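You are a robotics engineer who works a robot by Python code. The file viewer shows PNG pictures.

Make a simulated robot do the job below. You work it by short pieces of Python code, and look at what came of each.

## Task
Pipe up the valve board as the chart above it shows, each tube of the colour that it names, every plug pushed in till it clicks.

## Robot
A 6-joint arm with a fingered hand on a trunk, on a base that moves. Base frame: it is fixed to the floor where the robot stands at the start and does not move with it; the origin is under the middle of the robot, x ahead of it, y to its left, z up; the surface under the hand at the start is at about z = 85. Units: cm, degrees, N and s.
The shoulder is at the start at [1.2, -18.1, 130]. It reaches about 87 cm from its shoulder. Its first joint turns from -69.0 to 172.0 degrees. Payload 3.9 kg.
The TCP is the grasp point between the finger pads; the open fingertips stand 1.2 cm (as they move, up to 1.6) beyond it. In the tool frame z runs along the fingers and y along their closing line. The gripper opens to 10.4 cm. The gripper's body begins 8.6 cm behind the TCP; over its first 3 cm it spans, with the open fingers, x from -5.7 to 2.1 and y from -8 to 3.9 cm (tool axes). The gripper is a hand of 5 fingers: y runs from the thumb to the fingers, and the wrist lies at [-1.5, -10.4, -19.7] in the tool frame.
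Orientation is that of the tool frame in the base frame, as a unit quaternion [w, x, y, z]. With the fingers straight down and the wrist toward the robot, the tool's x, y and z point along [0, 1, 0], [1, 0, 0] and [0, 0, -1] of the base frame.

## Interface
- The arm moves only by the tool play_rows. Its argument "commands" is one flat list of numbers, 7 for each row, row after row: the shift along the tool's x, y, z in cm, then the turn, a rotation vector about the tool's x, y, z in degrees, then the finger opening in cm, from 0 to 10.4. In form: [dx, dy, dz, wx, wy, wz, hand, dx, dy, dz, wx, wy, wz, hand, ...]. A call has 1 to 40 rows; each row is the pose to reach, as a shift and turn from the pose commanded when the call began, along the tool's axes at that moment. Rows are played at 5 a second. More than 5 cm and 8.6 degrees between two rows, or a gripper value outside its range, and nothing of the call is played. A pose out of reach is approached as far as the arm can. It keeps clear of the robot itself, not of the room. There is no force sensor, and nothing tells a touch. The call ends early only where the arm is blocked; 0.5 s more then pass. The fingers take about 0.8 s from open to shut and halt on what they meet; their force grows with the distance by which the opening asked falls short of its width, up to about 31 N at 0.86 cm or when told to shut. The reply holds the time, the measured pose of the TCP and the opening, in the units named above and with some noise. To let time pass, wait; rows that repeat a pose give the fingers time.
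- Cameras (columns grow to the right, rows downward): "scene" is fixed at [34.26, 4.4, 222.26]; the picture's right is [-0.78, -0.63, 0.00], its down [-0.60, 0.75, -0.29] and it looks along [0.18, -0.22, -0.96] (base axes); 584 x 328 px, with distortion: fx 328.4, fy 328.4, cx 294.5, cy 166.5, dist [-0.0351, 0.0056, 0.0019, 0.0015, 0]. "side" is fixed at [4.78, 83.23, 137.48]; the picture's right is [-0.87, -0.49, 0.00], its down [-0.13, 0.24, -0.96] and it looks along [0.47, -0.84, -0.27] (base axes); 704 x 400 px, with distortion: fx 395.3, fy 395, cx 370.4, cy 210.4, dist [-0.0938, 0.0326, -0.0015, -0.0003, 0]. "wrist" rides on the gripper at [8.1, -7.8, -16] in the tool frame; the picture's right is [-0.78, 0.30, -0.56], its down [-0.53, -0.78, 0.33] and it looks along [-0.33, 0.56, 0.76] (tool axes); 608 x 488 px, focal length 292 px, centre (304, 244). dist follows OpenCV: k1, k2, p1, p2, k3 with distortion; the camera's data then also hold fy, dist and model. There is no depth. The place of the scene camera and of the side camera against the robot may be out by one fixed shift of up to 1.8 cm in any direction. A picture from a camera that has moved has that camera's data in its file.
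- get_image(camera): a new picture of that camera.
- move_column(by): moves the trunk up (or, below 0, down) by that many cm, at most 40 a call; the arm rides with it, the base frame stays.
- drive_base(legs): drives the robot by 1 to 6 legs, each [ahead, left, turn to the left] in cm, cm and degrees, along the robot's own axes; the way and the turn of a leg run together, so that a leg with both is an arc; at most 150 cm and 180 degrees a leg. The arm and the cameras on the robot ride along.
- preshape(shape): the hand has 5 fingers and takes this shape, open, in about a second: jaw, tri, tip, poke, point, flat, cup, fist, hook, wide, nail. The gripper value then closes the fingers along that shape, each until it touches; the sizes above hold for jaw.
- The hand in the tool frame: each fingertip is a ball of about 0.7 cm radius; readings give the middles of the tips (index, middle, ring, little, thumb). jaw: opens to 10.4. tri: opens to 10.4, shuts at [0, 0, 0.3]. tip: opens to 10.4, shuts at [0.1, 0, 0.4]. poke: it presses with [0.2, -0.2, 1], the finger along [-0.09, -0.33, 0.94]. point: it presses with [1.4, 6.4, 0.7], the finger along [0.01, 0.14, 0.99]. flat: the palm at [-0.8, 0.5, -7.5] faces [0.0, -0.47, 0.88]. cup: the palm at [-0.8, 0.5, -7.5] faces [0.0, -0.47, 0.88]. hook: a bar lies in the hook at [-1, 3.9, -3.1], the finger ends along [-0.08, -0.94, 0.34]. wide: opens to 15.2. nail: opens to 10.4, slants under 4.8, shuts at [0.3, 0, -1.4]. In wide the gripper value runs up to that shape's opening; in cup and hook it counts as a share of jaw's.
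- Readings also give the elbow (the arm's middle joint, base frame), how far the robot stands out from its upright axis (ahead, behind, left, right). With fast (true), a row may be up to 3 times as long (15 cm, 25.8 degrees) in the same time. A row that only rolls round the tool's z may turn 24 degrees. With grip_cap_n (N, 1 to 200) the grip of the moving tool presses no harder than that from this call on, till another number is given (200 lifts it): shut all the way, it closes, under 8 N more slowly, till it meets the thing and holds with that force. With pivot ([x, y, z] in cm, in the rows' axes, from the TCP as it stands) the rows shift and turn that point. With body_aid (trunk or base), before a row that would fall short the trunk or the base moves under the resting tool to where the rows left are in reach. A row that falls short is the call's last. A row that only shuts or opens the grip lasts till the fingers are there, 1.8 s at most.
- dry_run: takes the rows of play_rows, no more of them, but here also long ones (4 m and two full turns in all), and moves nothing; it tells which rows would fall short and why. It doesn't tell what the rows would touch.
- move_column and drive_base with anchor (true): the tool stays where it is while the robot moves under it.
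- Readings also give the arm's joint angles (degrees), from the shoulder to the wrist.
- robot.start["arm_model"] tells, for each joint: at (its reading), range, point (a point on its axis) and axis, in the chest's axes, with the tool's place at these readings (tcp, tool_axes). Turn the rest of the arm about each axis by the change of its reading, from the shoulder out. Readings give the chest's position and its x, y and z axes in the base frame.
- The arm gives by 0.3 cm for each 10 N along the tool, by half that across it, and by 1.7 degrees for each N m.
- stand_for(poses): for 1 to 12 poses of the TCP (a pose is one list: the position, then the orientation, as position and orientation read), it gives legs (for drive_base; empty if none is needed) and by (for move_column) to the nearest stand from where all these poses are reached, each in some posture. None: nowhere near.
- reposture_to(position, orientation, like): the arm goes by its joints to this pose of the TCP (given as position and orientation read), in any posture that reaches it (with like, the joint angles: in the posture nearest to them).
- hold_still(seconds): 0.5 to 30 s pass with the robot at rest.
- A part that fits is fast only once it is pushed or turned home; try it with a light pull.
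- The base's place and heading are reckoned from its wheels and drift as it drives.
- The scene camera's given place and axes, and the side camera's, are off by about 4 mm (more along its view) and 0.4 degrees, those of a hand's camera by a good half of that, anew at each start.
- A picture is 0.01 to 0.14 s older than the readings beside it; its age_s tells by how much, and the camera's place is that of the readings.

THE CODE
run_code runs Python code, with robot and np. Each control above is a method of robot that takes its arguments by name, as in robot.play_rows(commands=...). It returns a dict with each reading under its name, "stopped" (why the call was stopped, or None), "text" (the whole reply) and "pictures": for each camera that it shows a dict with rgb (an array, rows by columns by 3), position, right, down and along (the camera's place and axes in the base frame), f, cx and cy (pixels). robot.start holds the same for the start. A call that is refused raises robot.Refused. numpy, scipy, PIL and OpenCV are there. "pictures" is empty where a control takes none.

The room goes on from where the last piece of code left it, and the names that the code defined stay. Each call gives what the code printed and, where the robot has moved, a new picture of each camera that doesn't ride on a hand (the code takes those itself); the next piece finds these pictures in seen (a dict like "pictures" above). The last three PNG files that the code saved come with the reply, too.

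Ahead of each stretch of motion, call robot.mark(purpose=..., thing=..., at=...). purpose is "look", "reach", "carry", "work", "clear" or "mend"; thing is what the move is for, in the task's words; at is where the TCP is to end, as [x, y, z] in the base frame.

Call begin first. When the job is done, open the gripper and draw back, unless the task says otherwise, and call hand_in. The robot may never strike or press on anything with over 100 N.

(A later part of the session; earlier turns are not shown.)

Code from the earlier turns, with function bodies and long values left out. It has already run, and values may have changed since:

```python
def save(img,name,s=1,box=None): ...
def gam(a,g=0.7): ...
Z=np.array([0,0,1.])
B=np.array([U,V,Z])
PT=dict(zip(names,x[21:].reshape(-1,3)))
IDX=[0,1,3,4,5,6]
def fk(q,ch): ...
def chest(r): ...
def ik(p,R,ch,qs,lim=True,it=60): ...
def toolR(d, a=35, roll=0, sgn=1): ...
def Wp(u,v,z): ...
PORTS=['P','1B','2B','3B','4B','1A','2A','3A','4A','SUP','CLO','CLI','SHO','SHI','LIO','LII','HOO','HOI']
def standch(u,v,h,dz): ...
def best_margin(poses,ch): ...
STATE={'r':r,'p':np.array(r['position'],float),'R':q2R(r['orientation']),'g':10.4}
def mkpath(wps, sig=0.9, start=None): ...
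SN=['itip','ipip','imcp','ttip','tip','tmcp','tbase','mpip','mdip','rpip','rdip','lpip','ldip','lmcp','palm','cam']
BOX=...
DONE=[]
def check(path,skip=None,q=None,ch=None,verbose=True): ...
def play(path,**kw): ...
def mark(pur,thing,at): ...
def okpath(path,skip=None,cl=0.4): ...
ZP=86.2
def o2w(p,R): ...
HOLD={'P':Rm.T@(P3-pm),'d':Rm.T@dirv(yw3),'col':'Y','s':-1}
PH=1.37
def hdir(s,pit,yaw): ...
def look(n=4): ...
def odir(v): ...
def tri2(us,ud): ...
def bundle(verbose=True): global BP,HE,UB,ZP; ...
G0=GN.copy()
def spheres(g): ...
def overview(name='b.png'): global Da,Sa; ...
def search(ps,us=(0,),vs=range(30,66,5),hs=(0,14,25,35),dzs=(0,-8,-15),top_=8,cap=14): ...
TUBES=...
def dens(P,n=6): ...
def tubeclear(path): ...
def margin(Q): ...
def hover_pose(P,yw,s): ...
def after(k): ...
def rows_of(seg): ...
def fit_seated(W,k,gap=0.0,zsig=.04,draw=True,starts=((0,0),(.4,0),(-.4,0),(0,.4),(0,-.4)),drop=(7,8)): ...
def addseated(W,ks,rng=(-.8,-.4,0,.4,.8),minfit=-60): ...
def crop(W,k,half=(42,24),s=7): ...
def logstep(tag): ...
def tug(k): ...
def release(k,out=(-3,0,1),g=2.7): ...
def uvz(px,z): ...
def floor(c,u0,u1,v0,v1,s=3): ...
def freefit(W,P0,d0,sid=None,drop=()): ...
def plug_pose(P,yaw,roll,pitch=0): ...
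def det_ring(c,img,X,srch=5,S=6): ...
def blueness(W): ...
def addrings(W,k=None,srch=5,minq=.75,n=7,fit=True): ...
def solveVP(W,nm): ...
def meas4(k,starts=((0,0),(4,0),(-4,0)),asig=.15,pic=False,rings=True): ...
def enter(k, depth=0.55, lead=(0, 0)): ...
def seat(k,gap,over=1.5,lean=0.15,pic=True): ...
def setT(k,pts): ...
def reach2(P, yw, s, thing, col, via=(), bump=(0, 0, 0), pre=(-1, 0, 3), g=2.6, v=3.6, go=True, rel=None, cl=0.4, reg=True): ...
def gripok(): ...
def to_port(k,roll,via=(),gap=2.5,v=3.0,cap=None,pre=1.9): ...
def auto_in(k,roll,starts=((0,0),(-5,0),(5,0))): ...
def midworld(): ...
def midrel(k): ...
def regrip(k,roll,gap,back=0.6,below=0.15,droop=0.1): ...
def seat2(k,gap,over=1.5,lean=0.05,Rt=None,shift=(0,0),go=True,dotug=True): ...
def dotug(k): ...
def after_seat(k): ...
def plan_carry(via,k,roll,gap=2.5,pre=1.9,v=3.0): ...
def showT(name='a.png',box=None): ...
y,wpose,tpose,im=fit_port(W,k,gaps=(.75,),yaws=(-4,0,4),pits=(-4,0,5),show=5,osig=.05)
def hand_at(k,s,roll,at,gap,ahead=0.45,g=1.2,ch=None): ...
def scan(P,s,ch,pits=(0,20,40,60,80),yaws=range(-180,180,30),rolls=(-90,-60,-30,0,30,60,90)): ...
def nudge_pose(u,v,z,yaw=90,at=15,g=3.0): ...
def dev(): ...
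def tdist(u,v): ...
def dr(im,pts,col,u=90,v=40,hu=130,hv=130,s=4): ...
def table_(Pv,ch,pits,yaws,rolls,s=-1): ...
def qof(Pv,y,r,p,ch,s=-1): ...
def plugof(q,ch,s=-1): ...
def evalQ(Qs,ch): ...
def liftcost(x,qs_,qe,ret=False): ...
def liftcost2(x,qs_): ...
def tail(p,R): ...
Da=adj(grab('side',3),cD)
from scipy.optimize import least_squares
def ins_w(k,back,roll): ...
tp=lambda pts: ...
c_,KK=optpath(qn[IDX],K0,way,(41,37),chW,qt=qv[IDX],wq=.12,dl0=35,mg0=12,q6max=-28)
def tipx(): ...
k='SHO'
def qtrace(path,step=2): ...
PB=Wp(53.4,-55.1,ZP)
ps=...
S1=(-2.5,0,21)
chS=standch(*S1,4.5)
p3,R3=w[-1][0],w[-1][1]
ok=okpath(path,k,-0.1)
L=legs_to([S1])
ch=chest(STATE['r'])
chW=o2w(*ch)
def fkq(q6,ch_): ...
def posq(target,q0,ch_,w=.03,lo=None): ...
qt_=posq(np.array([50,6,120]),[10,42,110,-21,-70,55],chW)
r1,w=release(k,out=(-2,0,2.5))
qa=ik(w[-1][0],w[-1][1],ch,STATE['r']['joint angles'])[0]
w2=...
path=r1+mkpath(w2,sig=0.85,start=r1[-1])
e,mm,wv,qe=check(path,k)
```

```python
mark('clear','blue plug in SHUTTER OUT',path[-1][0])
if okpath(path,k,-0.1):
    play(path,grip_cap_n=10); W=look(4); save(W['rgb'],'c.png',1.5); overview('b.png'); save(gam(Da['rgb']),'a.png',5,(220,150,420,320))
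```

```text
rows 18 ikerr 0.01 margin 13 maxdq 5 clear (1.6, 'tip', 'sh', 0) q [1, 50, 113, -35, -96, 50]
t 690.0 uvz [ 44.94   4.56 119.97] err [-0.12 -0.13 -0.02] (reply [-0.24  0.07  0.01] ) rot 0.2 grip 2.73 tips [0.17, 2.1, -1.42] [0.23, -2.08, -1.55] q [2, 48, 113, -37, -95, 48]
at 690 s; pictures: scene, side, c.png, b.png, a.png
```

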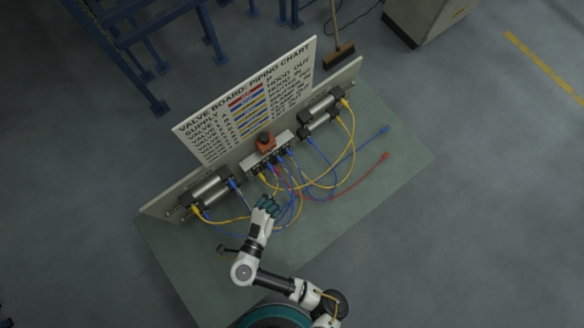

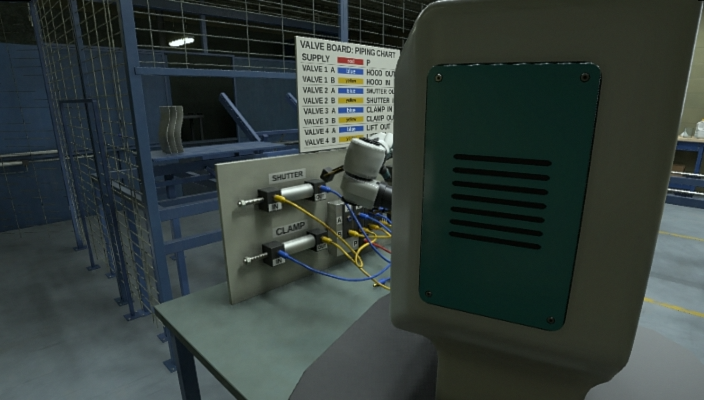

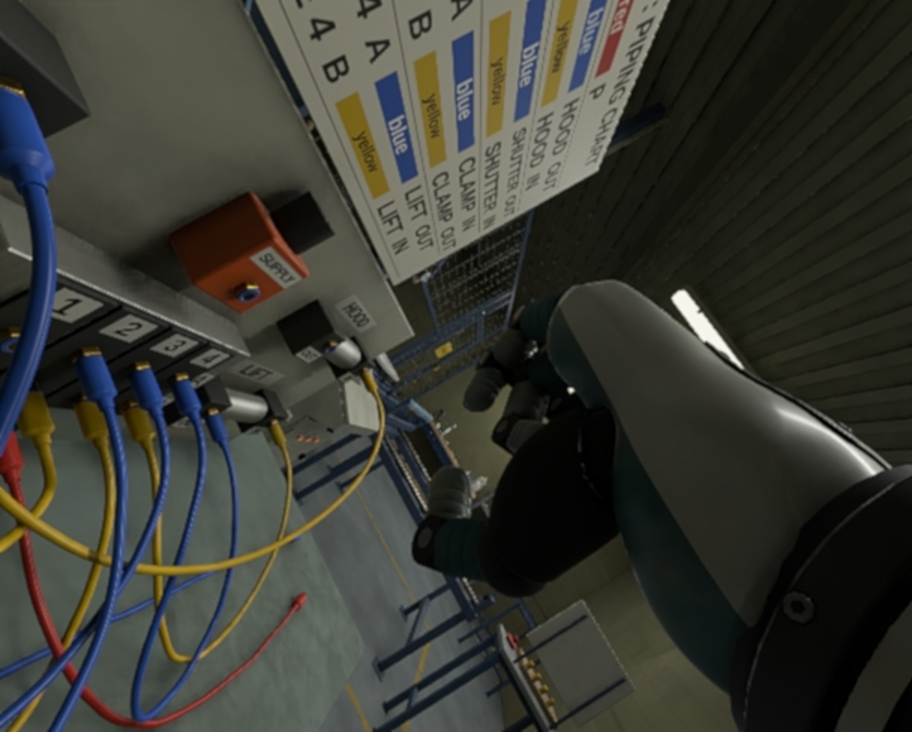

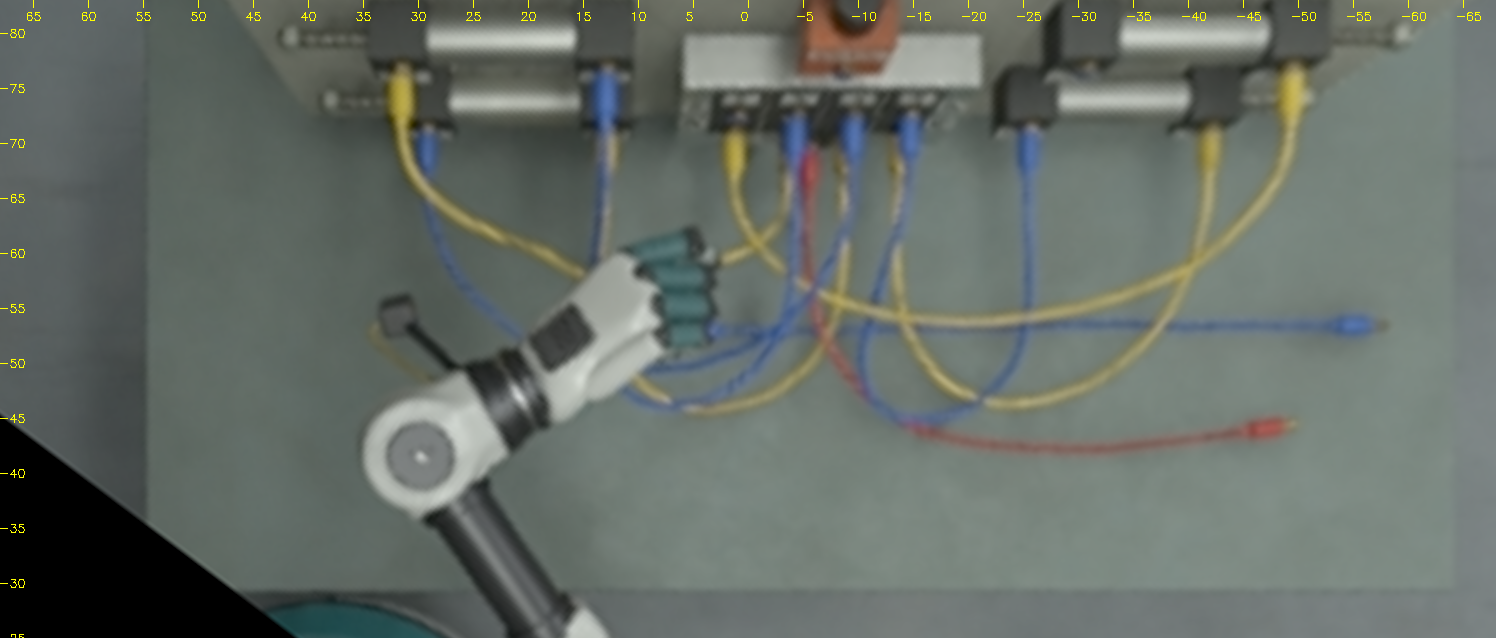

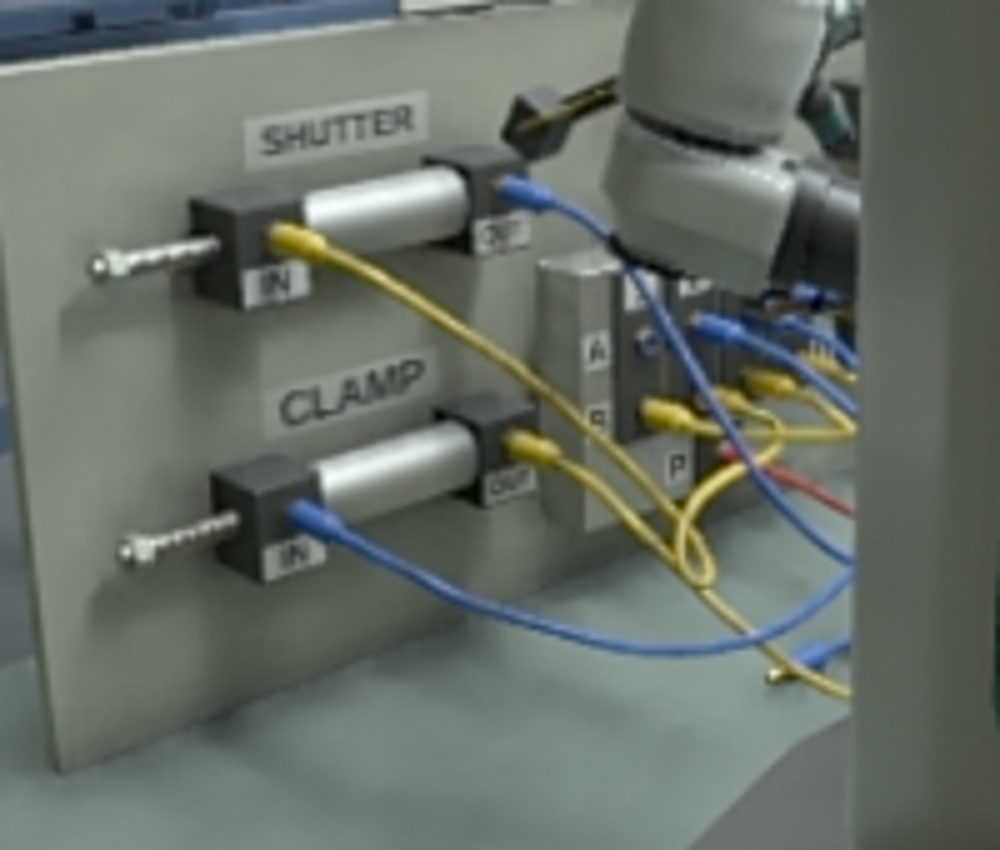

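```python
sp=np.array([(550,200),(590,225),(630,270),(670,335),(710,405),(750,465),(800,525),(850,560)])/5+[220,150]
T=tri2([(70,13.2),(66,13.4),(62,13.6),(58,14),(54,13.6),(50,12.3),(47.5,10.5)],sp)
setT('B1',[(65,13,112.6),(61,13,111.8),(57,13,108.5),(54,13.5,104),(50.5,13,99),(47,11,95.5),(45,6.5,94),(46.5,1,95),(50,-1.5,97),(56,-2.5,100),(64,-2.3,101.5)])
def hand_at2(k,s,roll,at,gap,chw,ahead=0.45,g=1.2,lim=2.5):
    R=toolR(UB,at,roll,s); p=PT[k]-(gap+PH+ahead)*UB-R@np.array([.28,-.08,-1.45]); m,Q=best_margin([(p,R)],chw); q=np.zeros(7); q[IDX]=Q[0]
    sp=spheres(g); C=p+sp[:,:3]@R.T; pp,RR,pts,axs=fk(q,chw); P6=pts[4]+p-pp; C=np.vstack([C,P6+8*axs[5],P6+4*axs[5],P6,P6-7*axs[4]]); rad=np.r_[sp[:,3],3.6,4.4,4.5,4.6]; nm=SN+['w8','w7','w7b','w6']; res={}
    for kk,T in TUBES.items():
        d=np.linalg.norm(C[:,None]-dens(T)[None],axis=2).min(1)-rad-.35; j=d.argmin()
        if d[j]<lim: res[kk]=(round(float(d[j]),1),nm[j])
    bx=dict(BOX); Cb=C@B.T
    for kk in PORTS:
        if kk==k: continue
        c=B@PT[kk]; bx[kk]=((c[0]-(3.8 if kk in DONE else 0),c[0]+1),(c[1]-.8,c[1]+.8),(c[2]-.8,c[2]+.8))
    for kk,b in bx.items():
        b=np.array(b); dd=np.linalg.norm(np.maximum(0,np.maximum(b[:,0]-Cb,Cb-b[:,1])),axis=1)-rad; j=dd.argmin()
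        if dd[j]<lim: res[kk]=(round(float(dd[j]),1),nm[j])
    print(k,s,'roll',roll,'at',at,'gap',gap,'m',int(m[0]),np.round(Q[0]).astype(int).tolist(),res)
for ro in (-10,-20,-28,-35,-45):
    for at in (47,35): hand_at2('1A',-1,ro,at,0,chS)
for ro in (0,-10,-20,10): hand_at2('1A',1,ro,28,0,chS)
```

```text
res [0.3 0.1 0.2 0.2 0.2 0.1 0.1]
[[62.6, 13.1, 112.1], [59.6, 13.2, 111.2], [56.7, 13.4, 109.5], [53.9, 13.8, 107.2], [51.1, 13.5, 103.6], [48.2, 12.3, 99.7], [46.2, 10.7, 97.1]]
1A -1 roll -10 at 47 gap 0 m 24 [32, 2, 85, 18, -68, -89] {'B1': (0.7, 'tip'), 'valve': (1.0, 'lpip'), '2A': (-0.4, 'tip')}
1A -1 roll -10 at 35 gap 0 m 25 [38, 3, 78, 20, -78, -83] {'B1': (0.8, 'tip'), 'valve': (-0.1, 'lpip'), '2A': (-0.3, 'tip')}
1A -1 roll -20 at 47 gap 0 m 20 [34, -2, 81, 7, -72, -92] {'B1': (1.2, 'tip'), 'valve': (1.0, 'lpip'), '2A': (0.2, 'tip')}
1A -1 roll -20 at 35 gap 0 m 21 [41, -1, 73, 8, -80, -85] {'B1': (1.4, 'tip'), 'valve': (-0.0, 'lpip'), 'sh': (2.0, 'lmcp'), '2A': (0.3, 'tip')}
1A -1 roll -28 at 47 gap 0 m 18 [36, -5, 78, -2, -73, -94] {'B1': (1.7, 'tip'), 'valve': (1.1, 'ldip'), '1B': (2.3, 'itip'), '2A': (0.8, 'tip')}
1A -1 roll -28 at 35 gap 0 m 18 [43, -4, 69, -2, -81, -87] {'B1': (1.9, 'tip'), 'valve': (-0.0, 'ldip'), 'sh': (1.8, 'lmcp'), '1B': (2.3, 'itip'), '2A': (0.9, 'tip')}
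1A -1 roll -35 at 47 gap 0 m 15 [38, -7, 74, -10, -74, -96] {'B1': (2.2, 'tip'), 'valve': (1.1, 'ldip'), '1B': (2.2, 'itip'), '2A': (1.2, 'tip')}
1A -1 roll -35 at 35 gap 0 m 16 [45, -7, 64, -10, -81, -88] {'B1': (2.3, 'tip'), 'valve': (0.0, 'ldip'), 'sh': (2.1, 'lmcp'), '1B': (2.2, 'itip'), '2A': (1.3, 'tip')}
1A -1 roll -45 at 47 gap 0 m 12 [40, -10, 68, -21, -74, -97] {'valve': (1.1, 'ldip'), '1B': (1.9, 'itip'), '2A': (1.9, 'tip')}
1A -1 roll -45 at 35 gap 0 m 13 [47, -9, 56, -20, -80, -88] {'B1': (2.0, 'palm'), 'valve': (0.0, 'ldip'), 'cl': (2.3, 'lpip'), '1B': (1.9, 'itip'), '2A': (2.0, 'tip'), 'SHO': (2.3, 'palm')}
1A 1 roll 0 at 28 gap 0 m 10 [51, -13, 37, -53, -88, 132] {'B1': (0.4, 'w7'), 'valve': (1.7, 'itip'), 'sh': (2.2, 'cam'), '2A': (-0.2, 'mpip')}
1A 1 roll -10 at 28 gap 0 m 1 [56, -14, 23, -61, -88, 137] {'Y1': (1.7, 'w6'), 'B1': (-1.5, 'w7'), 'valve': (1.7, 'itip'), 'sh': (0.9, 'cam'), '2A': (0.3, 'mpip'), 'SHO': (1.7, 'cam')}
1A 1 roll -20 at 28 gap 0 m -9 [67, -14, 2, -67, -86, 149] {'Y1': (1.9, 'w6'), 'B1': (-2.5, 'w7'), 'valve': (1.7, 'itip'), 'sh': (0.2, 'cam'), '2A': (0.8, 'mpip'), 'SHO': (0.8, 'cam')}
1A 1 roll 10 at 28 gap 0 m 11 [48, -12, 47, -44, -88, 129] {'B1': (0.3, 'mpip'), 'valve': (1.7, 'itip'), '2A': (-0.4, 'mpip')}
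at 690 s; pictures: none, as the robot has not moved
```

```python
setT('B1',[(65,13,112.6),(62.6,13.1,112.1),(59.6,13.2,111.2),(56.7,13.4,109.5),(53.9,13.8,107.2),(51.1,13.5,103.6),(48.2,12.3,99.7),(46.2,10.7,97.1),(45,6.5,95),(46.5,1.5,95),(50,-1.5,97),(56,-2.5,100),(64,-2.3,101.5)])
HOLD.update(P=G0+.15*hdir(-1,0,0),d=hdir(-1,0,0),s=-1); SPH=spheres(1.5)
for Pv in ((52,-60,100),(51,-60,115),(48,-58,132),(42,-52,150),(36,-40,150)):
    table_(Pv,chS,(30,50,70,85),(-150,-120,-90,-60,-30,0),(-60,-40,-20,0,20,40,60),-1)
```

```text
(52, -60, 100) yaws [-150, -120, -90, -60, -30, 0]
  pitch 30  -9/-60  18/ 20  30/  0  27/-40  20/-60  -9/-60
  pitch 50  -9/-60   7/ 20  20/  0  25/-20  25/-60  17/-60
  pitch 70  -9/-60  -9/-60   6/  0  12/-20  12/-40   7/-60
  pitch 85  -9/-60  -9/-60  -9/-60  -9/-60  -9/-60  -9/-60
(51, -60, 115) yaws [-150, -120, -90, -60, -30, 0]
  pitch 30  17/ 40  25/  0  23/-40   5/ 60  -9/-60  -8/  0
  pitch 50  15/ 60  28/ 20  26/-40  25/-60  -9/-60  -9/-60
  pitch 70  17/ 60  24/ 20  27/-20  25/-60   0/ 20   6/-20
  pitch 85  20/ 60  22/ 40  23/  0  23/-40  24/-60  13/-40
(48, -58, 132) yaws [-150, -120, -90, -60, -30, 0]
  pitch 30  13/ 40   8/-40   6/-60  -9/-60  -9/-60  -9/-60
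  pitch 50  17/ 20  14/-20  13/-60  -9/-60  -9/-60  -9/-60
  pitch 70  21/ 20  20/-20  19/-60  -9/-60  -9/-60  -9/-60
  pitch 85  21/ 20  23/-20  19/-60  -9/-60  -3/ 40  -9/-60
(42, -52, 150) yaws [-150, -120, -90, -60, -30, 0]
  pitch 30  13/ 20   6/  0   2/-60  -9/-60  -9/-60  -9/-60
  pitch 50  16/ 20  12/-20   9/-60  -9/-60  -9/-60  -9/-60
  pitch 70  17/  0  15/-40  14/-60  -9/-60  -9/-60  -9/-60
  pitch 85  16/-20  17/-40  13/-60  -9/-60  -9/-60  -9/-60
(36, -40, 150) yaws [-150, -120, -90, -60, -30, 0]
  pitch 30  14/ 40   5/ 20  -9/-60  -9/-60  -9/-60  -9/-60
  pitch 50  13/ 40  10/  0   4/-40   0/-60  -9/-60  -9/-60
  pitch 70  13/ 20  12/-20  10/-40   3/-60  -9/-60  -9/-60
  pitch 85  10/  0   9/-40   9/-60  -9/-60  -9/-60  -9/-60
at 690 s; pictures: none, as the robot has not moved
```

```python
for a in (((52,-60,100),-90,0,30),((51,-60,115),-90,-20,60),((51,-60,115),-120,20,60),((48,-58,132),-120,-20,80),((44,-54,150),-120,-40,80),((44,-54,150),-150,0,75),((40,-40,150),-150,0,70),((38,-20,135),-150,30,60),((38,-20,135),90,0,70),((40,-10,120),70,-40,50),((45,0,110),40,-30,30)):
    q,m=qof(a[0],a[1],a[2],a[3],chS); print(a,np.round(q[IDX]).astype(int).tolist(),int(m))
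print(KK.round(0))
```

```text
((52, -60, 100), -90, 0, 30) [-16, 55, 71, -35, -55, 34] 30
((51, -60, 115), -90, -20, 60) [-7, 58, 74, -42, -78, -1] 27
((51, -60, 115), -120, 20, 60) [-6, 55, 67, -58, -77, 23] 27
((48, -58, 132), -120, -20, 80) [17, 57, 63, -63, -93, -31] 22
((44, -54, 150), -120, -40, 80) [46, 58, 63, -79, -93, -64] 22
((44, -54, 150), -150, 0, 75) [44, 59, 68, -75, -92, -55] 23
((40, -40, 150), -150, 0, 70) [47, 44, 87, -90, -99, -73] 15
((38, -20, 135), -150, 30, 60) [27, 2, 105, -120, -88, -45] 22
((38, -20, 135), 90, 0, 70) [-3, 92, 88, -156, -111, 168] -6
((40, -10, 120), 70, -40, 50) [-30, 109, 105, 164, -47, 105] -9
((45, 0, 110), 40, -30, 30) [-6, 11, 141, 38, -69, -124] 3
[[  34.   -2.  122.  -36.  -30.  103.]
 [  23.    7.  132.  -73.  -45.  120.]
 [  11.   28.  121.  -86.  -83.  133.]
 [   1.   39.  107.  -76.  -98.  140.]
 [   7.   35.   88.  -60. -102.  159.]
 [  10.   41.   79.  -22.  -85.  155.]]
at 690 s; pictures: none, as the robot has not moved
```

```python
qg=qof((53.4,-55.1,ZP),-90,0,0,chS)[0][IDX]
wayL=[(53.4,-55.1,86),(53,-59,93),(52.5,-61,105),(51,-61,120),(47,-57,136),(39,-45,150)]
c1,KL=optpath(qg,[[-16,55,71,-35,-55,34],[-7,58,74,-42,-78,-1],[17,57,63,-63,-93,-31],[46,50,75,-85,-93,-68]],wayL,(53,-10),chS,endw=1.5)
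tailclear(KL,(53,-25),chS)
q1A=qof(tuple(B@PT['1A']-[PH+9,1,-2.5]),4,-30,8,chS); print(q1A[0][IDX].round(0),q1A[1])
wayD=[tuple(B@(lambda p,R:p+R@HOLD['P'])(*fkq(KL[-1],chS)[:2])),(36,-32,143),(37,-17,131),(41,-5,119),(48,1,109),(57,2,104)]
K0=[KL[-1]+(q1A[0][IDX]-KL[-1])*f for f in (.25,.5,.75,1)]
c2,KD=optpath(KL[-1],K0,wayD,(35,-36),chS,qt=q1A[0][IDX],wq=.3,dl0=35,cl0=2.)
tailclear(KD,(35,-36),chS)
```

```text
cost 3.0 maxdl 23 minmg 15 box 11.3 tube 2.7
[-2, 42, 56, -21, -35, 31] (array([ 53., -55.,  86.]), -89, 0, 0) 0 21
[-3, 45, 60, -28, -47, 23] (array([ 53., -58.,  92.]), -90, 17, -5) 9 23
[-3, 48, 63, -35, -59, 15] (array([ 53., -60., 100.]), -91, 33, -10) 14 25
[-1, 51, 65, -41, -68, 7] (array([ 52., -61., 107.]), -92, 47, -15) 15 27
[2, 53, 65, -48, -76, -2] (array([ 52., -61., 114.]), -96, 59, -17) 13 27
[6, 55, 65, -53, -83, -9] (array([ 51., -60., 122.]), -107, 69, -13) 10 27
[11, 58, 65, -59, -90, -16] (array([ 49., -59., 129.]), -136, 74, 7) 11 25
[17, 60, 67, -65, -96, -22] (array([ 47., -57., 135.]), -167, 73, 31) 15 19
[22, 61, 73, -71, -99, -32] (array([ 45., -53., 141.]), 177, 71, 43) 18 15
[28, 61, 80, -77, -100, -43] (array([ 42., -48., 146.]), 170, 68, 47) 21 14
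[32, 61, 87, -82, -100, -53] (array([ 39., -45., 150.]), 166, 67, 48) 22 14
tail to arm [10, 9, 8, 8, 7, 6, 5, 5, 4, 3, 4]
[  20.  -13.  105.   -9.  -77. -104.] 3.5538107343638323
cost 219.9 maxdl 55 minmg 13 box 9.6 tube 4.6
[32, 61, 87, -82, -100, -53] (array([ 39., -45., 150.]), 166, 67, 48) 22 14
[13, 64, 106, -79, -100, -43] (array([ 39., -39., 147.]), 164, 64, 76) 25 14
[-3, 61, 121, -83, -94, -37] (array([ 38., -33., 142.]), 166, 67, 96) 23 20
[-13, 47, 128, -100, -78, -36] (array([ 35., -25., 138.]), 146, 67, 128) 21 15
[-16, 27, 129, -117, -54, -45] (array([ 35., -17., 133.]), 99, 61, 174) 25 15
[-18, 14, 128, -101, -33, -72] (array([ 41., -14., 128.]), 63, 48, -142) 35 15
[-18, 14, 130, -39, -22, -113] (array([ 48., -14., 120.]), 58, 43, -108) 35 13
[-16, 19, 131, 27, -23, -149] (array([ 50.,  -7., 113.]), 61, 49, -78) 21 12
[-7, 17, 127, 54, -37, -156] (array([ 51.,  -0., 110.]), 56, 50, -52) 17 15
[6, 8, 118, 40, -59, -137] (array([ 55.,   2., 106.]), 40, 33, -33) 31 14
[18, -2, 109, 16, -79, -113] (array([ 57.,   2., 104.]), 20, 10, -26) 55 13
tail to arm [4, 4, 4, 5, 6, 9, 12, 12, 11, 12, 14]
at 690 s; pictures: none, as the robot has not moved
```

```python
wayL=[(53.4,-55.1,86),(53,-59,93),(52.5,-61,105),(51,-61,120),(47,-57,136),(38,-44,150)]
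qh0=qof((38,-44,150),-150,0,70,chS)[0][IDX]; print(qh0.round(0))
c1,KL=optpath(qg,[[-16,55,71,-35,-55,34],[-7,58,74,-42,-78,-1],[17,57,63,-63,-93,-31],qh0],wayL,(53,-10),chS,endw=1.5,qt=qh0,wq=.15,dl0=26)
tailclear(KL,(53,-25),chS)
qe_=qof(tuple(B@PT['1A']-[PH+6,0.5,-2.0]),4,-30,8,chS); print(qe_[0][IDX].round(0),qe_[1]); qe_=qe_[0][IDX]
P0_=tuple(B@(lambda p,R:p+R@HOLD['P'])(*fkq(KL[-1],chS)[:2]))
wayD=[P0_,(38,-34,145),(43,-20,134),(49,-8,122),(54,0,111),(60,2,104)]
K0=[KL[-1]+(qe_-KL[-1])*f for f in (.25,.5,.75,1)]
c2,KD=optpath(KL[-1],K0,wayD,(35,-36),chS,qt=qe_,wq=.3,dl0=45,cl0=2.,q6max=-45,wp=.35)
tailclear(KD,(35,-36),chS)
```

```text
[  40.   54.   91.  -79. -104.  -71.]
cost 6.5 maxdl 20 minmg 15 box 11.6 tube 2.7
[-2, 42, 56, -21, -35, 31] (array([ 53., -55.,  86.]), -89, 0, 0) 0 21
[-3, 46, 60, -28, -47, 23] (array([ 53., -58.,  92.]), -90, 17, -5) 9 24
[-4, 49, 64, -36, -58, 15] (array([ 53., -60., 100.]), -90, 34, -10) 14 26
[-2, 51, 65, -43, -68, 7] (array([ 52., -61., 107.]), -91, 49, -15) 14 27
[1, 53, 65, -50, -75, -2] (array([ 52., -61., 115.]), -94, 62, -19) 10 26
[5, 56, 64, -57, -83, -9] (array([ 50., -60., 122.]), -107, 73, -13) 7 26
[10, 59, 64, -63, -90, -14] (array([ 49., -59., 129.]), -149, 77, 21) 10 25
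[16, 61, 67, -68, -96, -21] (array([ 47., -56., 136.]), 179, 73, 45) 16 19
[23, 61, 73, -73, -99, -33] (array([ 45., -52., 141.]), 176, 70, 43) 19 15
[31, 58, 83, -77, -100, -50] (array([ 42., -47., 147.]), -174, 70, 31) 19 14
[38, 55, 92, -80, -100, -65] (array([ 39., -44., 151.]), -164, 70, 19) 19 14
tail to arm [10, 9, 8, 7, 6, 5, 4, 4, 4, 3, 4]
[  24.  -10.   97.   -7.  -74. -102.] 8.921050666092516
cost 95.1 maxdl 56 minmg 14 box 6.8 tube 3.5
[38, 55, 92, -80, -100, -65] (array([ 39., -44., 151.]), -164, 70, 19) 19 14
[37, 35, 109, -81, -95, -70] (array([ 40., -36., 146.]), -129, 64, 5) 25 19
[36, 18, 122, -80, -89, -73] (array([ 39., -31., 142.]), -111, 55, 4) 35 21
[33, 6, 128, -77, -82, -71] (array([ 40., -28., 139.]), -99, 49, 6) 42 15
[28, 0, 129, -68, -76, -69] (array([ 45., -25., 135.]), -81, 46, 2) 45 15
[22, -2, 128, -48, -72, -80] (array([ 51., -21., 129.]), -49, 45, -15) 45 15
[17, 1, 130, -19, -72, -106] (array([ 55., -14., 123.]), -3, 39, -41) 45 14
[13, 4, 129, 8, -75, -132] (array([ 56.,  -6., 117.]), 34, 31, -55) 45 14
[14, 3, 124, 20, -75, -138] (array([ 56.,  -1., 113.]), 43, 27, -51) 44 15
[18, 0, 113, 17, -75, -125] (array([ 59.,   1., 108.]), 29, 20, -36) 47 14
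[22, -3, 103, 10, -74, -109] (array([ 60.,   2., 104.]), 13, 11, -25) 55 14
tail to arm [4, 6, 9, 12, 14, 14, 14, 14, 13, 13, 14]
at 690 s; pictures: none, as the robot has not moved
```

```python
wayL=[(53.4,-55.1,86),(53,-59,93),(52.5,-61,105),(51,-61,120),(45,-59,136),(32,-49,151)]
qh0=qof((32,-49,151),-160,0,70,chS)[0][IDX]; print(qh0.round(0))
c1,KL=optpath(qg,[[-16,55,71,-35,-55,34],[-7,58,74,-42,-78,-1],[17,57,63,-63,-93,-31],qh0],wayL,(53,-10),chS,endw=1.5,qt=qh0,wq=.1,dl0=26)
tailclear(KL,(53,-25),chS)
P0_=tuple(B@(lambda p,R:p+R@HOLD['P'])(*fkq(KL[-1],chS)[:2]))
wayD=[P0_,(32,-42,146.5),(33,-32,140),(38,-20,131),(47,-9,121),(54,0,111),(60,2,104)]
K0=[KL[-1]+(qe_-KL[-1])*f for f in (.25,.5,.75,1)]
for q6m,dl in ((-45,50),(-30,35)):
    c2,KD=optpath(KL[-1],K0,wayD,(33,-42),chS,qt=qe_,wq=.3,dl0=dl,cl0=2.,q6max=q6m,wp=.35)
    tailclear(KD,(33,-42),chS)
```

```text
[  13.   87.   94.  -48. -115.  -59.]
cost 75.7 maxdl 30 minmg 13 box 11.0 tube 2.7
[-2, 42, 56, -21, -35, 31] (array([ 53., -55.,  86.]), -89, 0, 0) 0 21
[-3, 46, 61, -25, -48, 24] (array([ 53., -58.,  93.]), -92, 14, -4) 13 24
[-3, 50, 65, -30, -60, 18] (array([ 53., -60., 100.]), -96, 28, -6) 21 26
[1, 51, 65, -39, -71, 12] (array([ 52., -61., 108.]), -103, 42, -5) 23 27
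[8, 51, 62, -50, -80, 5] (array([ 52., -61., 115.]), -116, 54, 0) 21 25
[14, 53, 57, -62, -87, -1] (array([ 50., -60., 123.]), -139, 66, 14) 17 22
[18, 56, 51, -73, -92, -8] (array([ 47., -60., 130.]), 175, 74, 48) 16 18
[22, 61, 50, -80, -97, -17] (array([ 45., -59., 137.]), 139, 71, 74) 19 17
[28, 63, 57, -82, -100, -29] (array([ 43., -56., 143.]), 142, 69, 65) 21 15
[36, 64, 72, -79, -101, -43] (array([ 40., -52., 150.]), 165, 65, 42) 24 13
[42, 64, 85, -76, -102, -55] (array([ 36., -49., 154.]), -177, 60, 29) 29 12
tail to arm [10, 9, 9, 8, 7, 5, 3, 1, 1, 6, 5]
cost 115.9 maxdl 59 minmg 13 box 6.9 tube 3.5
[42, 64, 85, -76, -102, -55] (array([ 36., -49., 154.]), -177, 60, 29) 29 12
[32, 56, 103, -81, -100, -47] (array([ 37., -41., 150.]), -174, 53, 48) 36 14
[25, 45, 115, -89, -98, -41] (array([ 35., -35., 144.]), -165, 46, 52) 43 16
[24, 29, 117, -102, -97, -38] (array([ 34., -30., 139.]), -161, 42, 48) 48 18
[26, 11, 112, -112, -94, -43] (array([ 35., -25., 135.]), -152, 48, 32) 43 20
[26, -1, 112, -98, -90, -60] (array([ 40., -23., 131.]), -104, 54, -10) 40 19
[20, -1, 120, -55, -83, -88] (array([ 50., -22., 123.]), -38, 37, -44) 52 15
[14, 3, 129, -7, -77, -114] (array([ 56., -11., 118.]), 10, 30, -46) 50 14
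[13, 4, 127, 18, -74, -124] (array([ 56.,  -2., 115.]), 30, 30, -39) 45 15
[17, 1, 115, 18, -74, -117] (array([ 58.,   1., 109.]), 22, 21, -29) 50 14
[23, -3, 102, 9, -75, -107] (array([ 60.,   2., 104.]), 12, 9, -25) 58 14
tail to arm [5, 4, 5, 7, 9, 12, 14, 14, 13, 13, 14]
cost 107.5 maxdl 54 minmg 13 box 6.6 tube 3.6
[42, 64, 85, -76, -102, -55] (array([ 36., -49., 154.]), -177, 60, 29) 29 12
[31, 56, 106, -76, -100, -50] (array([ 37., -41., 149.]), -166, 56, 42) 33 14
[19, 46, 122, -82, -95, -45] (array([ 36., -35., 144.]), -156, 55, 51) 35 20
[7, 33, 129, -97, -82, -39] (array([ 34., -29., 140.]), -163, 59, 68) 31 15
[-4, 21, 128, -110, -64, -41] (array([ 35., -22., 136.]), 159, 74, 109) 15 15
[-12, 13, 127, -98, -45, -62] (array([ 41., -19., 129.]), 51, 67, -135) 17 15
[-14, 13, 129, -50, -32, -105] (array([ 48., -17., 122.]), 46, 44, -108) 35 15
[-9, 16, 130, 3, -29, -145] (array([ 53., -10., 118.]), 64, 41, -98) 34 14
[-1, 13, 125, 29, -37, -156] (array([ 56.,  -4., 115.]), 63, 45, -79) 27 14
[11, 5, 113, 24, -56, -136] (array([ 60.,  -0., 108.]), 36, 34, -44) 33 14
[21, -3, 103, 11, -73, -112] (array([ 60.,   2., 104.]), 16, 13, -27) 54 14
tail to arm [5, 5, 6, 7, 9, 10, 13, 12, 12, 12, 13]
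at 690 s; pictures: none, as the robot has not moved
```

```python
def plugW(q6,ch_): p,R,_,_=fkq(q6,ch_); return B@(p+R@HOLD['P']),B@(R@HOLD['d'])
S2=(-2.5,13,14); ch2=standch(*S2,4.5)
for S1_ in ((-2.5,-6,22),(-2.5,-6,14),(-2.5,-3,18)):
    ch1=standch(*S1_,4.5); qg_,m=qof((53.4,-55.1,ZP),-90,0,0,ch1); print(S1_,qg_[IDX].round(0),int(m))
    for a in (((31,-48,151),-150,0,72),((33,-48,151),-120,-35,72)):
        q,m=qof(a[0],a[1],a[2],a[3],ch2); print('  ',q[IDX].round(0),int(m),plugW(q[IDX],ch1))
for Pv in ((31,-48,151),): table_(Pv,ch2,(55,70,85),(-180,-150,-120,-90,-60),(-60,-40,-20,0,20,40,60),-1)
o=search(ps[1:],us=(-2.5,),vs=range(8,22,3),hs=(6,10,14,18),dzs=(4.5,),top_=8,cap=24)
```

```text
(-2.5, -6, 22) [ -5.  39.  66. -23. -44.  31.] 27
   [  21.   78.   87.  -46. -109.  -51.] -9 (array([ 40.31, -59.23, 151.11]), array([-0.25, -0.19,  0.95]))
   [  25.   76.   84.  -45. -106.  -60.] 9 (array([ 41.13, -61.51, 151.14]), array([-0.12, -0.29,  0.95]))
(-2.5, -6, 14) [  8.  30.  60. -29. -41.  19.] 23
   [  21.   78.   87.  -46. -109.  -51.] -9 (array([ 32.48, -64.66, 151.11]), array([-0.27, -0.15,  0.95]))
   [  25.   76.   84.  -45. -106.  -60.] 9 (array([ 32.98, -67.04, 151.14]), array([-0.15, -0.27,  0.95]))
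(-2.5, -3, 18) [  2.  37.  59. -24. -39.  25.] 23
   [  21.   78.   87.  -46. -109.  -51.] -9 (array([ 36.49, -59.08, 151.11]), array([-0.26, -0.17,  0.95]))
   [  25.   76.   84.  -45. -106.  -60.] 9 (array([ 37.15, -61.42, 151.14]), array([-0.14, -0.28,  0.95]))
(31, -48, 151) yaws [-180, -150, -120, -90, -60]
  pitch 55  14/ 20  12/-20   9/-60  -9/-60  -9/-60
  pitch 70  13/  0  12/-20  11/-60  -9/-60  -9/-60
  pitch 85  12/  0  12/-40  10/-60  -9/-60  -9/-60
(np.float64(120.9), (-2.5, 11, 14, 4.5), [23, 34, 32, 25, 39])
(np.float64(117.3), (-2.5, 11, 10, 4.5), [20, 29, 32, 24, 39])
(np.float64(116.8), (-2.5, 8, 14, 4.5), [19, 29, 33, 29, 38])
(np.float64(116.7), (-2.5, 14, 14, 4.5), [28, 35, 27, 19, 40])
(np.float64(116.6), (-2.5, 14, 10, 4.5), [24, 34, 31, 19, 38])
(np.float64(115.2), (-2.5, 8, 18, 4.5), [23, 33, 23, 20, 35])
(np.float64(113.3), (-2.5, 8, 10, 4.5), [16, 24, 34, 29, 40])
(np.float64(112.5), (-2.5, 14, 6, 4.5), [20, 29, 28, 19, 35])
at 690 s; pictures: none, as the robot has not moved
```

```python
S1=(-2.5,-6,22); S2=(-2.5,11,14); ch1=standch(*S1,4.5); ch2=standch(*S2,4.5)
qg=qof((53.4,-55.1,ZP),-90,0,0,ch1)[0][IDX]
m,Q=best_margin([wpose(Wp(31,-48,151),y,r,p,-1) for y,r,p in ((-180,0,70),(-170,-5,68),(-160,-10,68),(-150,-20,68))],ch2); print(m,Q.round(0))
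qh0=Q[1]; Ph=plugW(qh0,ch1)[0]; print(Ph)
wayL=[(53.4,-55.1,86),(53,-59,93),(52.5,-61,105),(51,-62,120),(47,-62,136),tuple(Ph)]
c1,KL=optpath(qg,[[-16,55,71,-35,-55,34],[-7,58,74,-42,-78,-1],[17,57,63,-63,-93,-31],qh0],wayL,(53,-10),ch1,endw=1.5,qt=qh0,wq=.1,dl0=26,mg0=13)
tailclear(KL,(53,-25),ch1)
qe_=qof(tuple(B@PT['1A']-[PH+6,0.5,-2.0]),4,-30,8,ch2); print(qe_[0][IDX].round(0),qe_[1]); qe_=qe_[0][IDX]
P0_=tuple(plugW(KL[-1],ch2)[0]); print(P0_)
wayD=[P0_,(31,-42,146.5),(32,-32,140),(37,-20,131),(46,-9,121),(53,0,111),(60,2,104)]
K0=[KL[-1]+(qe_-KL[-1])*f for f in (.25,.5,.75,1)]
for q6m,dl in ((-45,45),(-35,35)):
    c2,KD=optpath(KL[-1],K0,wayD,(33,-42),ch2,qt=qe_,wq=.3,dl0=dl,cl0=2.,q6max=q6m,wp=.35,mg0=13)
    tailclear(KD,(33,-42),ch2)
```

```text
[11.49 11.71 11.44 10.97] [[  52.   61.   57.  -85. -104.  -56.]
 [  50.   62.   62.  -80. -103.  -58.]
 [  46.   63.   69.  -73. -104.  -61.]
 [  45.   63.   70.  -71. -104.  -64.]]
[ 38.83 -59.78 151.14]
cost 2.2 maxdl 22 minmg 13 box 9.8 tube 2.7
[-5, 39, 66, -23, -44, 31] (array([ 53., -55.,  86.]), -90, 0, 0) 0 27
[-5, 41, 68, -31, -56, 23] (array([ 53., -58.,  92.]), -90, 17, -4) 8 29
[-3, 43, 70, -39, -67, 14] (array([ 53., -60.,  99.]), -92, 33, -8) 13 30
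[0, 45, 71, -45, -76, 5] (array([ 52., -61., 106.]), -96, 46, -11) 15 30
[5, 47, 69, -51, -83, -3] (array([ 52., -61., 113.]), -103, 56, -12) 15 29
[11, 50, 67, -56, -89, -11] (array([ 51., -62., 120.]), -115, 63, -8) 16 25
[18, 53, 65, -60, -95, -18] (array([ 49., -62., 127.]), -133, 67, 0) 17 20
[25, 56, 63, -65, -99, -25] (array([ 47., -62., 134.]), -151, 68, 9) 20 16
[33, 59, 62, -70, -101, -35] (array([ 45., -61., 140.]), -163, 68, 13) 21 13
[41, 61, 62, -76, -102, -45] (array([ 42., -61., 147.]), -170, 68, 12) 21 12
[47, 63, 63, -80, -102, -54] (array([ 39., -60., 151.]), -173, 68, 8) 21 12
tail to arm [10, 9, 8, 7, 6, 6, 6, 5, 4, 3, 7]
[  23.   -1.  101.    7.  -77. -107.] 17.08956977454847
(np.float64(31.1325421508747), np.float64(-48.105805967092365), np.float64(151.27821426177547))
cost 51.4 maxdl 56 minmg 12 box 7.4 tube 3.8
[47, 63, 63, -80, -102, -54] (array([ 31., -48., 151.]), 178, 68, 8) 21 12
[33, 60, 84, -78, -102, -48] (array([ 34., -41., 148.]), 172, 64, 36) 25 12
[23, 51, 102, -80, -102, -45] (array([ 35., -34., 143.]), -173, 61, 41) 28 13
[21, 34, 112, -87, -100, -46] (array([ 34., -28., 137.]), -152, 56, 28) 34 15
[24, 13, 116, -92, -95, -54] (array([ 35., -23., 133.]), -127, 52, 6) 40 20
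[23, 0, 120, -81, -85, -72] (array([ 40., -20., 129.]), -83, 49, -25) 45 17
[14, 1, 127, -46, -72, -99] (array([ 48., -17., 124.]), -24, 43, -54) 45 12
[4, 8, 132, -7, -62, -124] (array([ 53.,  -9., 118.]), 19, 37, -65) 42 12
[3, 10, 128, 13, -59, -132] (array([ 54.,  -3., 113.]), 30, 34, -57) 40 14
[10, 5, 116, 14, -64, -124] (array([ 58.,  -1., 107.]), 19, 26, -42) 45 14
[19, 0, 105, 9, -71, -114] (array([ 60.,   2., 104.]), 9, 15, -32) 56 14
tail to arm [7, 6, 7, 8, 11, 14, 14, 14, 13, 13, 14]
cost 55.4 maxdl 52 minmg 12 box 7.3 tube 4.0
[47, 63, 63, -80, -102, -54] (array([ 31., -48., 151.]), 178, 68, 8) 21 12
[32, 60, 87, -75, -103, -48] (array([ 34., -41., 148.]), 178, 63, 33) 26 12
[19, 53, 107, -76, -100, -43] (array([ 35., -34., 143.]), -168, 64, 44) 26 15
[8, 40, 119, -85, -90, -42] (array([ 35., -27., 138.]), -159, 67, 49) 23 25
[0, 24, 123, -94, -74, -47] (array([ 35., -21., 133.]), -148, 80, 45) 11 20
[-6, 13, 126, -86, -56, -67] (array([ 40., -18., 129.]), 0, 72, -95) 16 14
[-10, 11, 130, -50, -41, -102] (array([ 46., -14., 123.]), 24, 48, -97) 34 13
[-10, 13, 132, -8, -34, -134] (array([ 50.,  -8., 118.]), 46, 42, -92) 35 12
[-4, 12, 127, 14, -39, -144] (array([ 53.,  -3., 114.]), 46, 42, -76) 30 14
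[7, 6, 116, 16, -54, -133] (array([ 58.,  -1., 108.]), 26, 33, -50) 36 13
[17, 1, 106, 11, -68, -117] (array([ 60.,   2., 104.]), 12, 17, -34) 52 14
tail to arm [7, 6, 7, 9, 11, 12, 13, 13, 13, 13, 14]
at 690 s; pictures: none, as the robot has not moved
```

```python
L=legs_to([S1]); print(L); ride2(np.array(STATE['r']['joint angles'],float),track(L,n=30))
hv,Rg=hover_pose(PB,-90,-1)
mark('reach','last blue tube, right plug',hv)
drive_legs(L); W=STATE['W']; save(W['rgb'],'a.png',1.5); overview('b.png')
```

```text
[[-19.1, -54.4, 5.2]]
{'Y1': (12.4, 1), 'Y3': (8.5, 24), 'B1': (11.5, 8), 'ho': (14.6, 28)} base-table min 31.5
[[50.0, 7.0, 120.0, 31.0], [50.0, -2.0, 120.0, 32.0], [50.0, -11.0, 120.0, 32.0], [51.0, -19.0, 120.0, 32.0], [52.0, -28.0, 120.0, 32.0], [53.0, -37.0, 120.0, 32.0], [54.0, -46.0, 120.0, 31.0]]
drove to [-2.1 -7.  21.5] clock 694.8 tcp [ 53.67 -47.79 120.03]
at 695 s; pictures: scene, side, a.png, b.png
```

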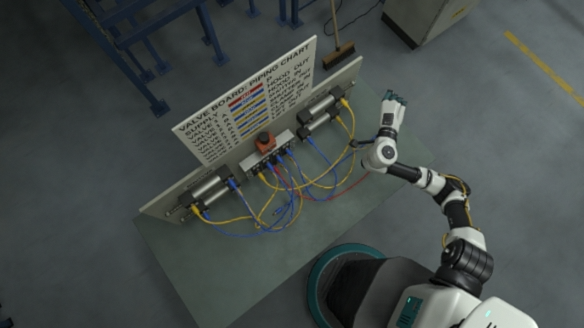

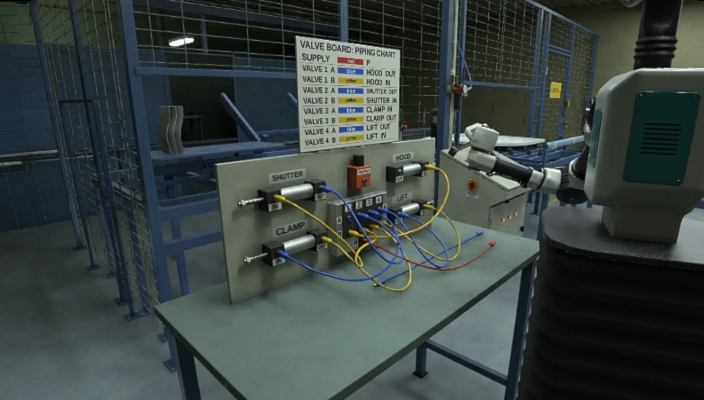

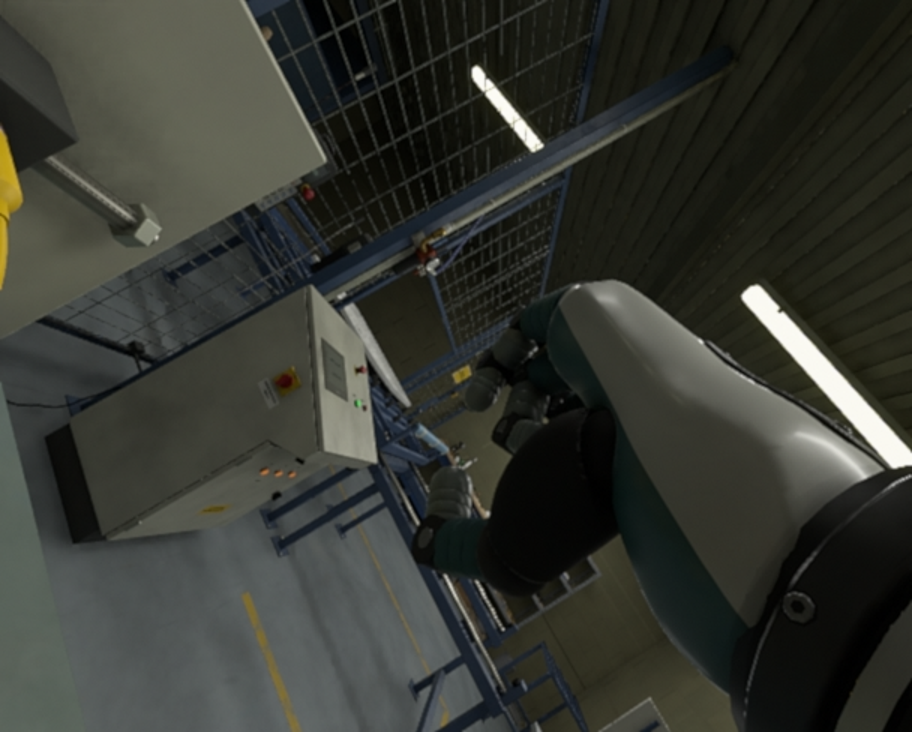

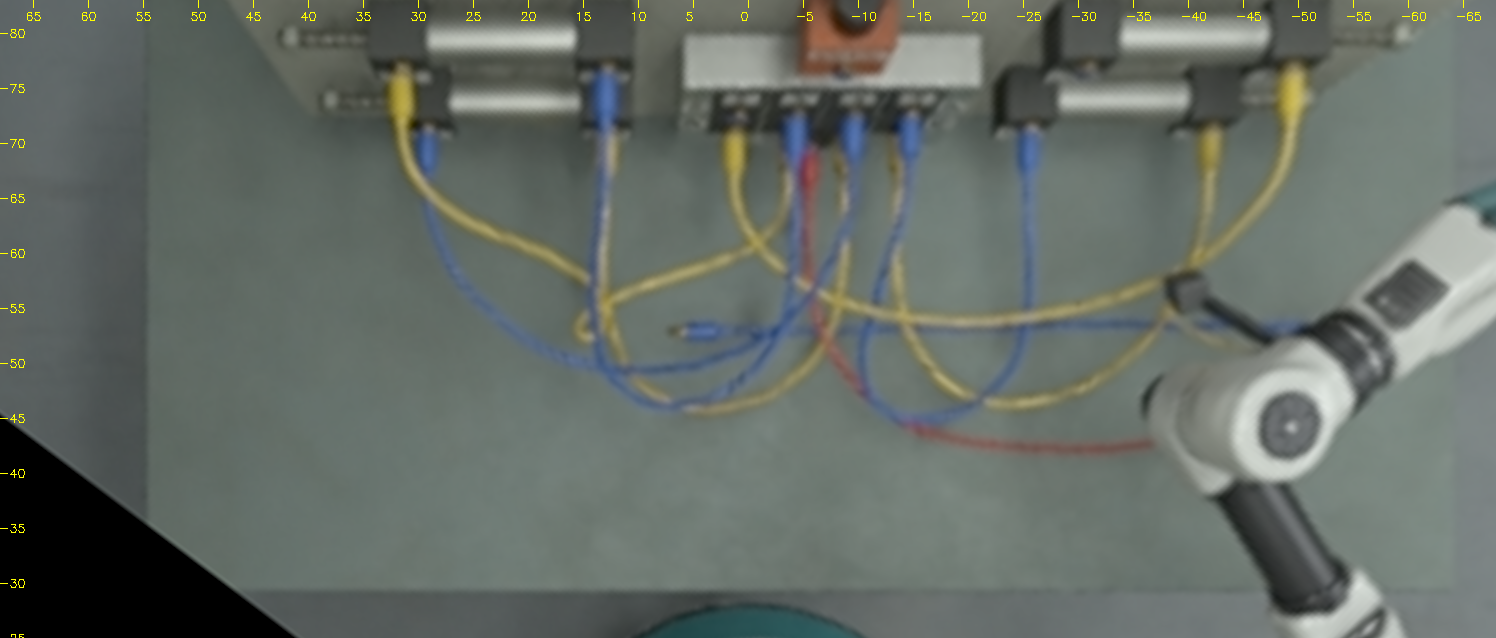

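```python
W=look(3); print(np.round(base_w(),1),np.round(STATE['r']['joint angles']),STATE['r']['clock'],DONE)
reach2(PB,-90,-1,'last blue tube, right plug','B',bump=(0,-4,0),pre=(0,-1,3),go=False)
```

```text
[-2.1 -7.  21.5] [  2.  48.   0. 113. -37. -96.  48.] 694.8 ['SHI', 'CLO', 'P', '3B', '4B', 'LII', 'LIO', '4A', 'HOI', '2B', '1B', '3A', 'CLI', '2A', 'SHO']
rows 14 ikerr 0.01 margin 20 maxdq 6 clear (4.9, 'tip', 'table', 13) q [-8, 42, 77, -18, -52, 28]
tubes {'Y1': (33.6, 'cam', 2), 'Y2': (29.6, 'cam', 13), 'R': (5.8, 'cam', 13), 'Y4': (5.6, 'cam', 13), 'B3': (14.5, 'cam', 13), 'Y3': (1.9, 'cam', 4), 'B4': (27.0, 'cam', 2), 'B1': (29.7, 'w6', 0)}
[[45.0, -49.3, 119.9], [47.3, -55.2, 110.9], [46.1, -58.7, 97.3], [44.1, -57.7, 88.7]]
at 695 s; pictures: scene, side
```

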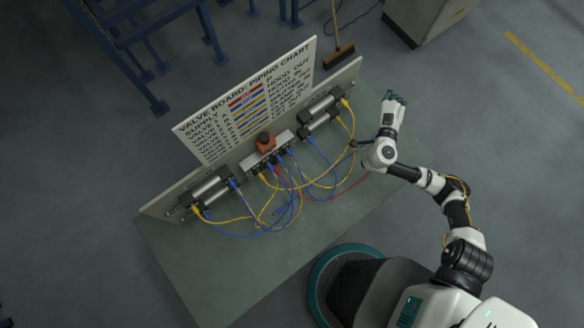

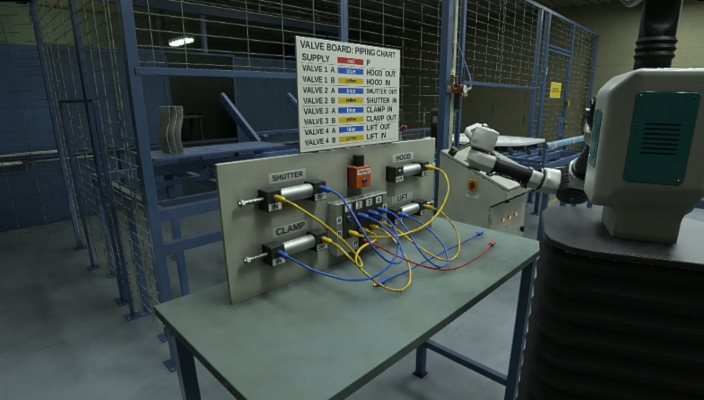

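```python
for b in ((-6,-6,0),(-8,-4,0),(-4,-9,0),(-9,-8,0)):
    print(b); reach2(PB,-90,-1,'last blue tube, right plug','B',bump=b,pre=(0,-1,3),go=False)
```

```text
(-6, -6, 0)
rows 14 ikerr 16.21 margin -31 maxdq 16 clear (4.9, 'tip', 'table', 13) q [-66, 116, 87, 7, -51, 110]
dry: would fall short: row 4, 5, 6, 7, 8, 9 (row 4: the arm can't take that pose from this posture; short by 3.1 cm and 5.0 degrees; another posture of the arm reaches the last pose; with body_aid the robot looks for a place from which the rows are in reach)
fingertips at the last pose, as now bent (base
tubes {'Y1': (34.0, 'cam', 0), 'Y2': (29.6, 'cam', 13), 'R': (5.8, 'cam', 13), 'Y4': (5.6, 'cam', 13), 'B3': (14.5, 'cam', 13), 'Y3': (6.0, 'cam', 3), 'B4': (27.3, 'w6', 0), 'B1': (29.8, 'w6', 0)}
[[44.9, -49.4, 119.9], [42.4, -56.5, 111.4], [42.6, -59.9, 97.7], [44.1, -57.7, 88.7]]
(-8, -4, 0)
rows 14 ikerr 4.45 margin 11 maxdq 17 clear (4.9, 'tip', 'table', 13) q [-8, 42, 77, -18, -52, 28]
dry: would fall short: row 4, 5, 6, 7, 8, 9 (row 4: the arm can't take that pose from this posture; short by 3.4 cm and 5.0 degrees; another posture of the arm reaches the last pose; with body_aid the robot looks for a place from which the rows are in reach)
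fingertips at the last pose, as now bent (base
tubes {'Y1': (34.0, 'cam', 0), 'Y2': (29.6, 'cam', 13), 'R': (5.8, 'cam', 13), 'Y4': (5.6, 'cam', 13), 'B3': (14.5, 'cam', 13), 'Y3': (7.0, 'cam', 3), 'B4': (27.3, 'w6', 0), 'B1': (29.8, 'w6', 0)}
[[44.8, -49.3, 119.9], [40.7, -55.1, 111.0], [41.5, -58.7, 97.4], [44.1, -57.7, 88.7]]
(-4, -9, 0)
rows 15 ikerr 16.21 margin -31 maxdq 23 clear (4.9, 'tip', 'table', 14) q [-66, 116, 87, 7, -51, 110]
dry: would fall short: row 4, 5, 6, 7, 8, 9, 10 (row 4: the arm can't take that pose from this posture; short by 2.3 cm and 3.0 degrees; another posture of the arm reaches the last pose; with body_aid the robot looks for a place from which the rows are in reach)
fingertips at the last pose, as now bent (
tubes {'Y1': (34.0, 'cam', 0), 'Y2': (29.6, 'cam', 14), 'R': (5.8, 'cam', 14), 'Y4': (5.6, 'cam', 14), 'B3': (14.5, 'cam', 14), 'Y3': (5.7, 'cam', 3), 'B4': (27.3, 'w6', 0), 'B1': (29.8, 'w6', 0)}
[[44.9, -49.4, 119.9], [44.2, -57.7, 112.8], [43.7, -62.4, 100.2], [44.1, -57.9, 89.4]]
(-9, -8, 0)
rows 15 ikerr 16.21 margin -31 maxdq 23 clear (4.9, 'tip', 'table', 14) q [-66, 116, 87, 7, -51, 110]
dry: would fall short: row 3, 4, 5, 6, 7, 8, 9, 10, 11 (row 3: the arm can't take that pose from this posture; short by 0.7 cm and 1.0 degrees; another posture of the arm reaches the last pose; with body_aid the robot looks for a place from which the rows are in reach)
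fingertips at the last pose, as now
tubes {'Y1': (34.0, 'cam', 0), 'Y2': (29.6, 'cam', 14), 'R': (5.8, 'cam', 14), 'Y4': (5.6, 'cam', 14), 'B3': (14.5, 'cam', 14), 'Y3': (7.4, 'cam', 3), 'B4': (27.4, 'w6', 0), 'B1': (29.8, 'w6', 0)}
[[44.8, -49.4, 119.9], [40.6, -57.1, 112.7], [39.9, -61.6, 100.0], [44.1, -57.9, 89.4]]
at 695 s; pictures: scene, side
```

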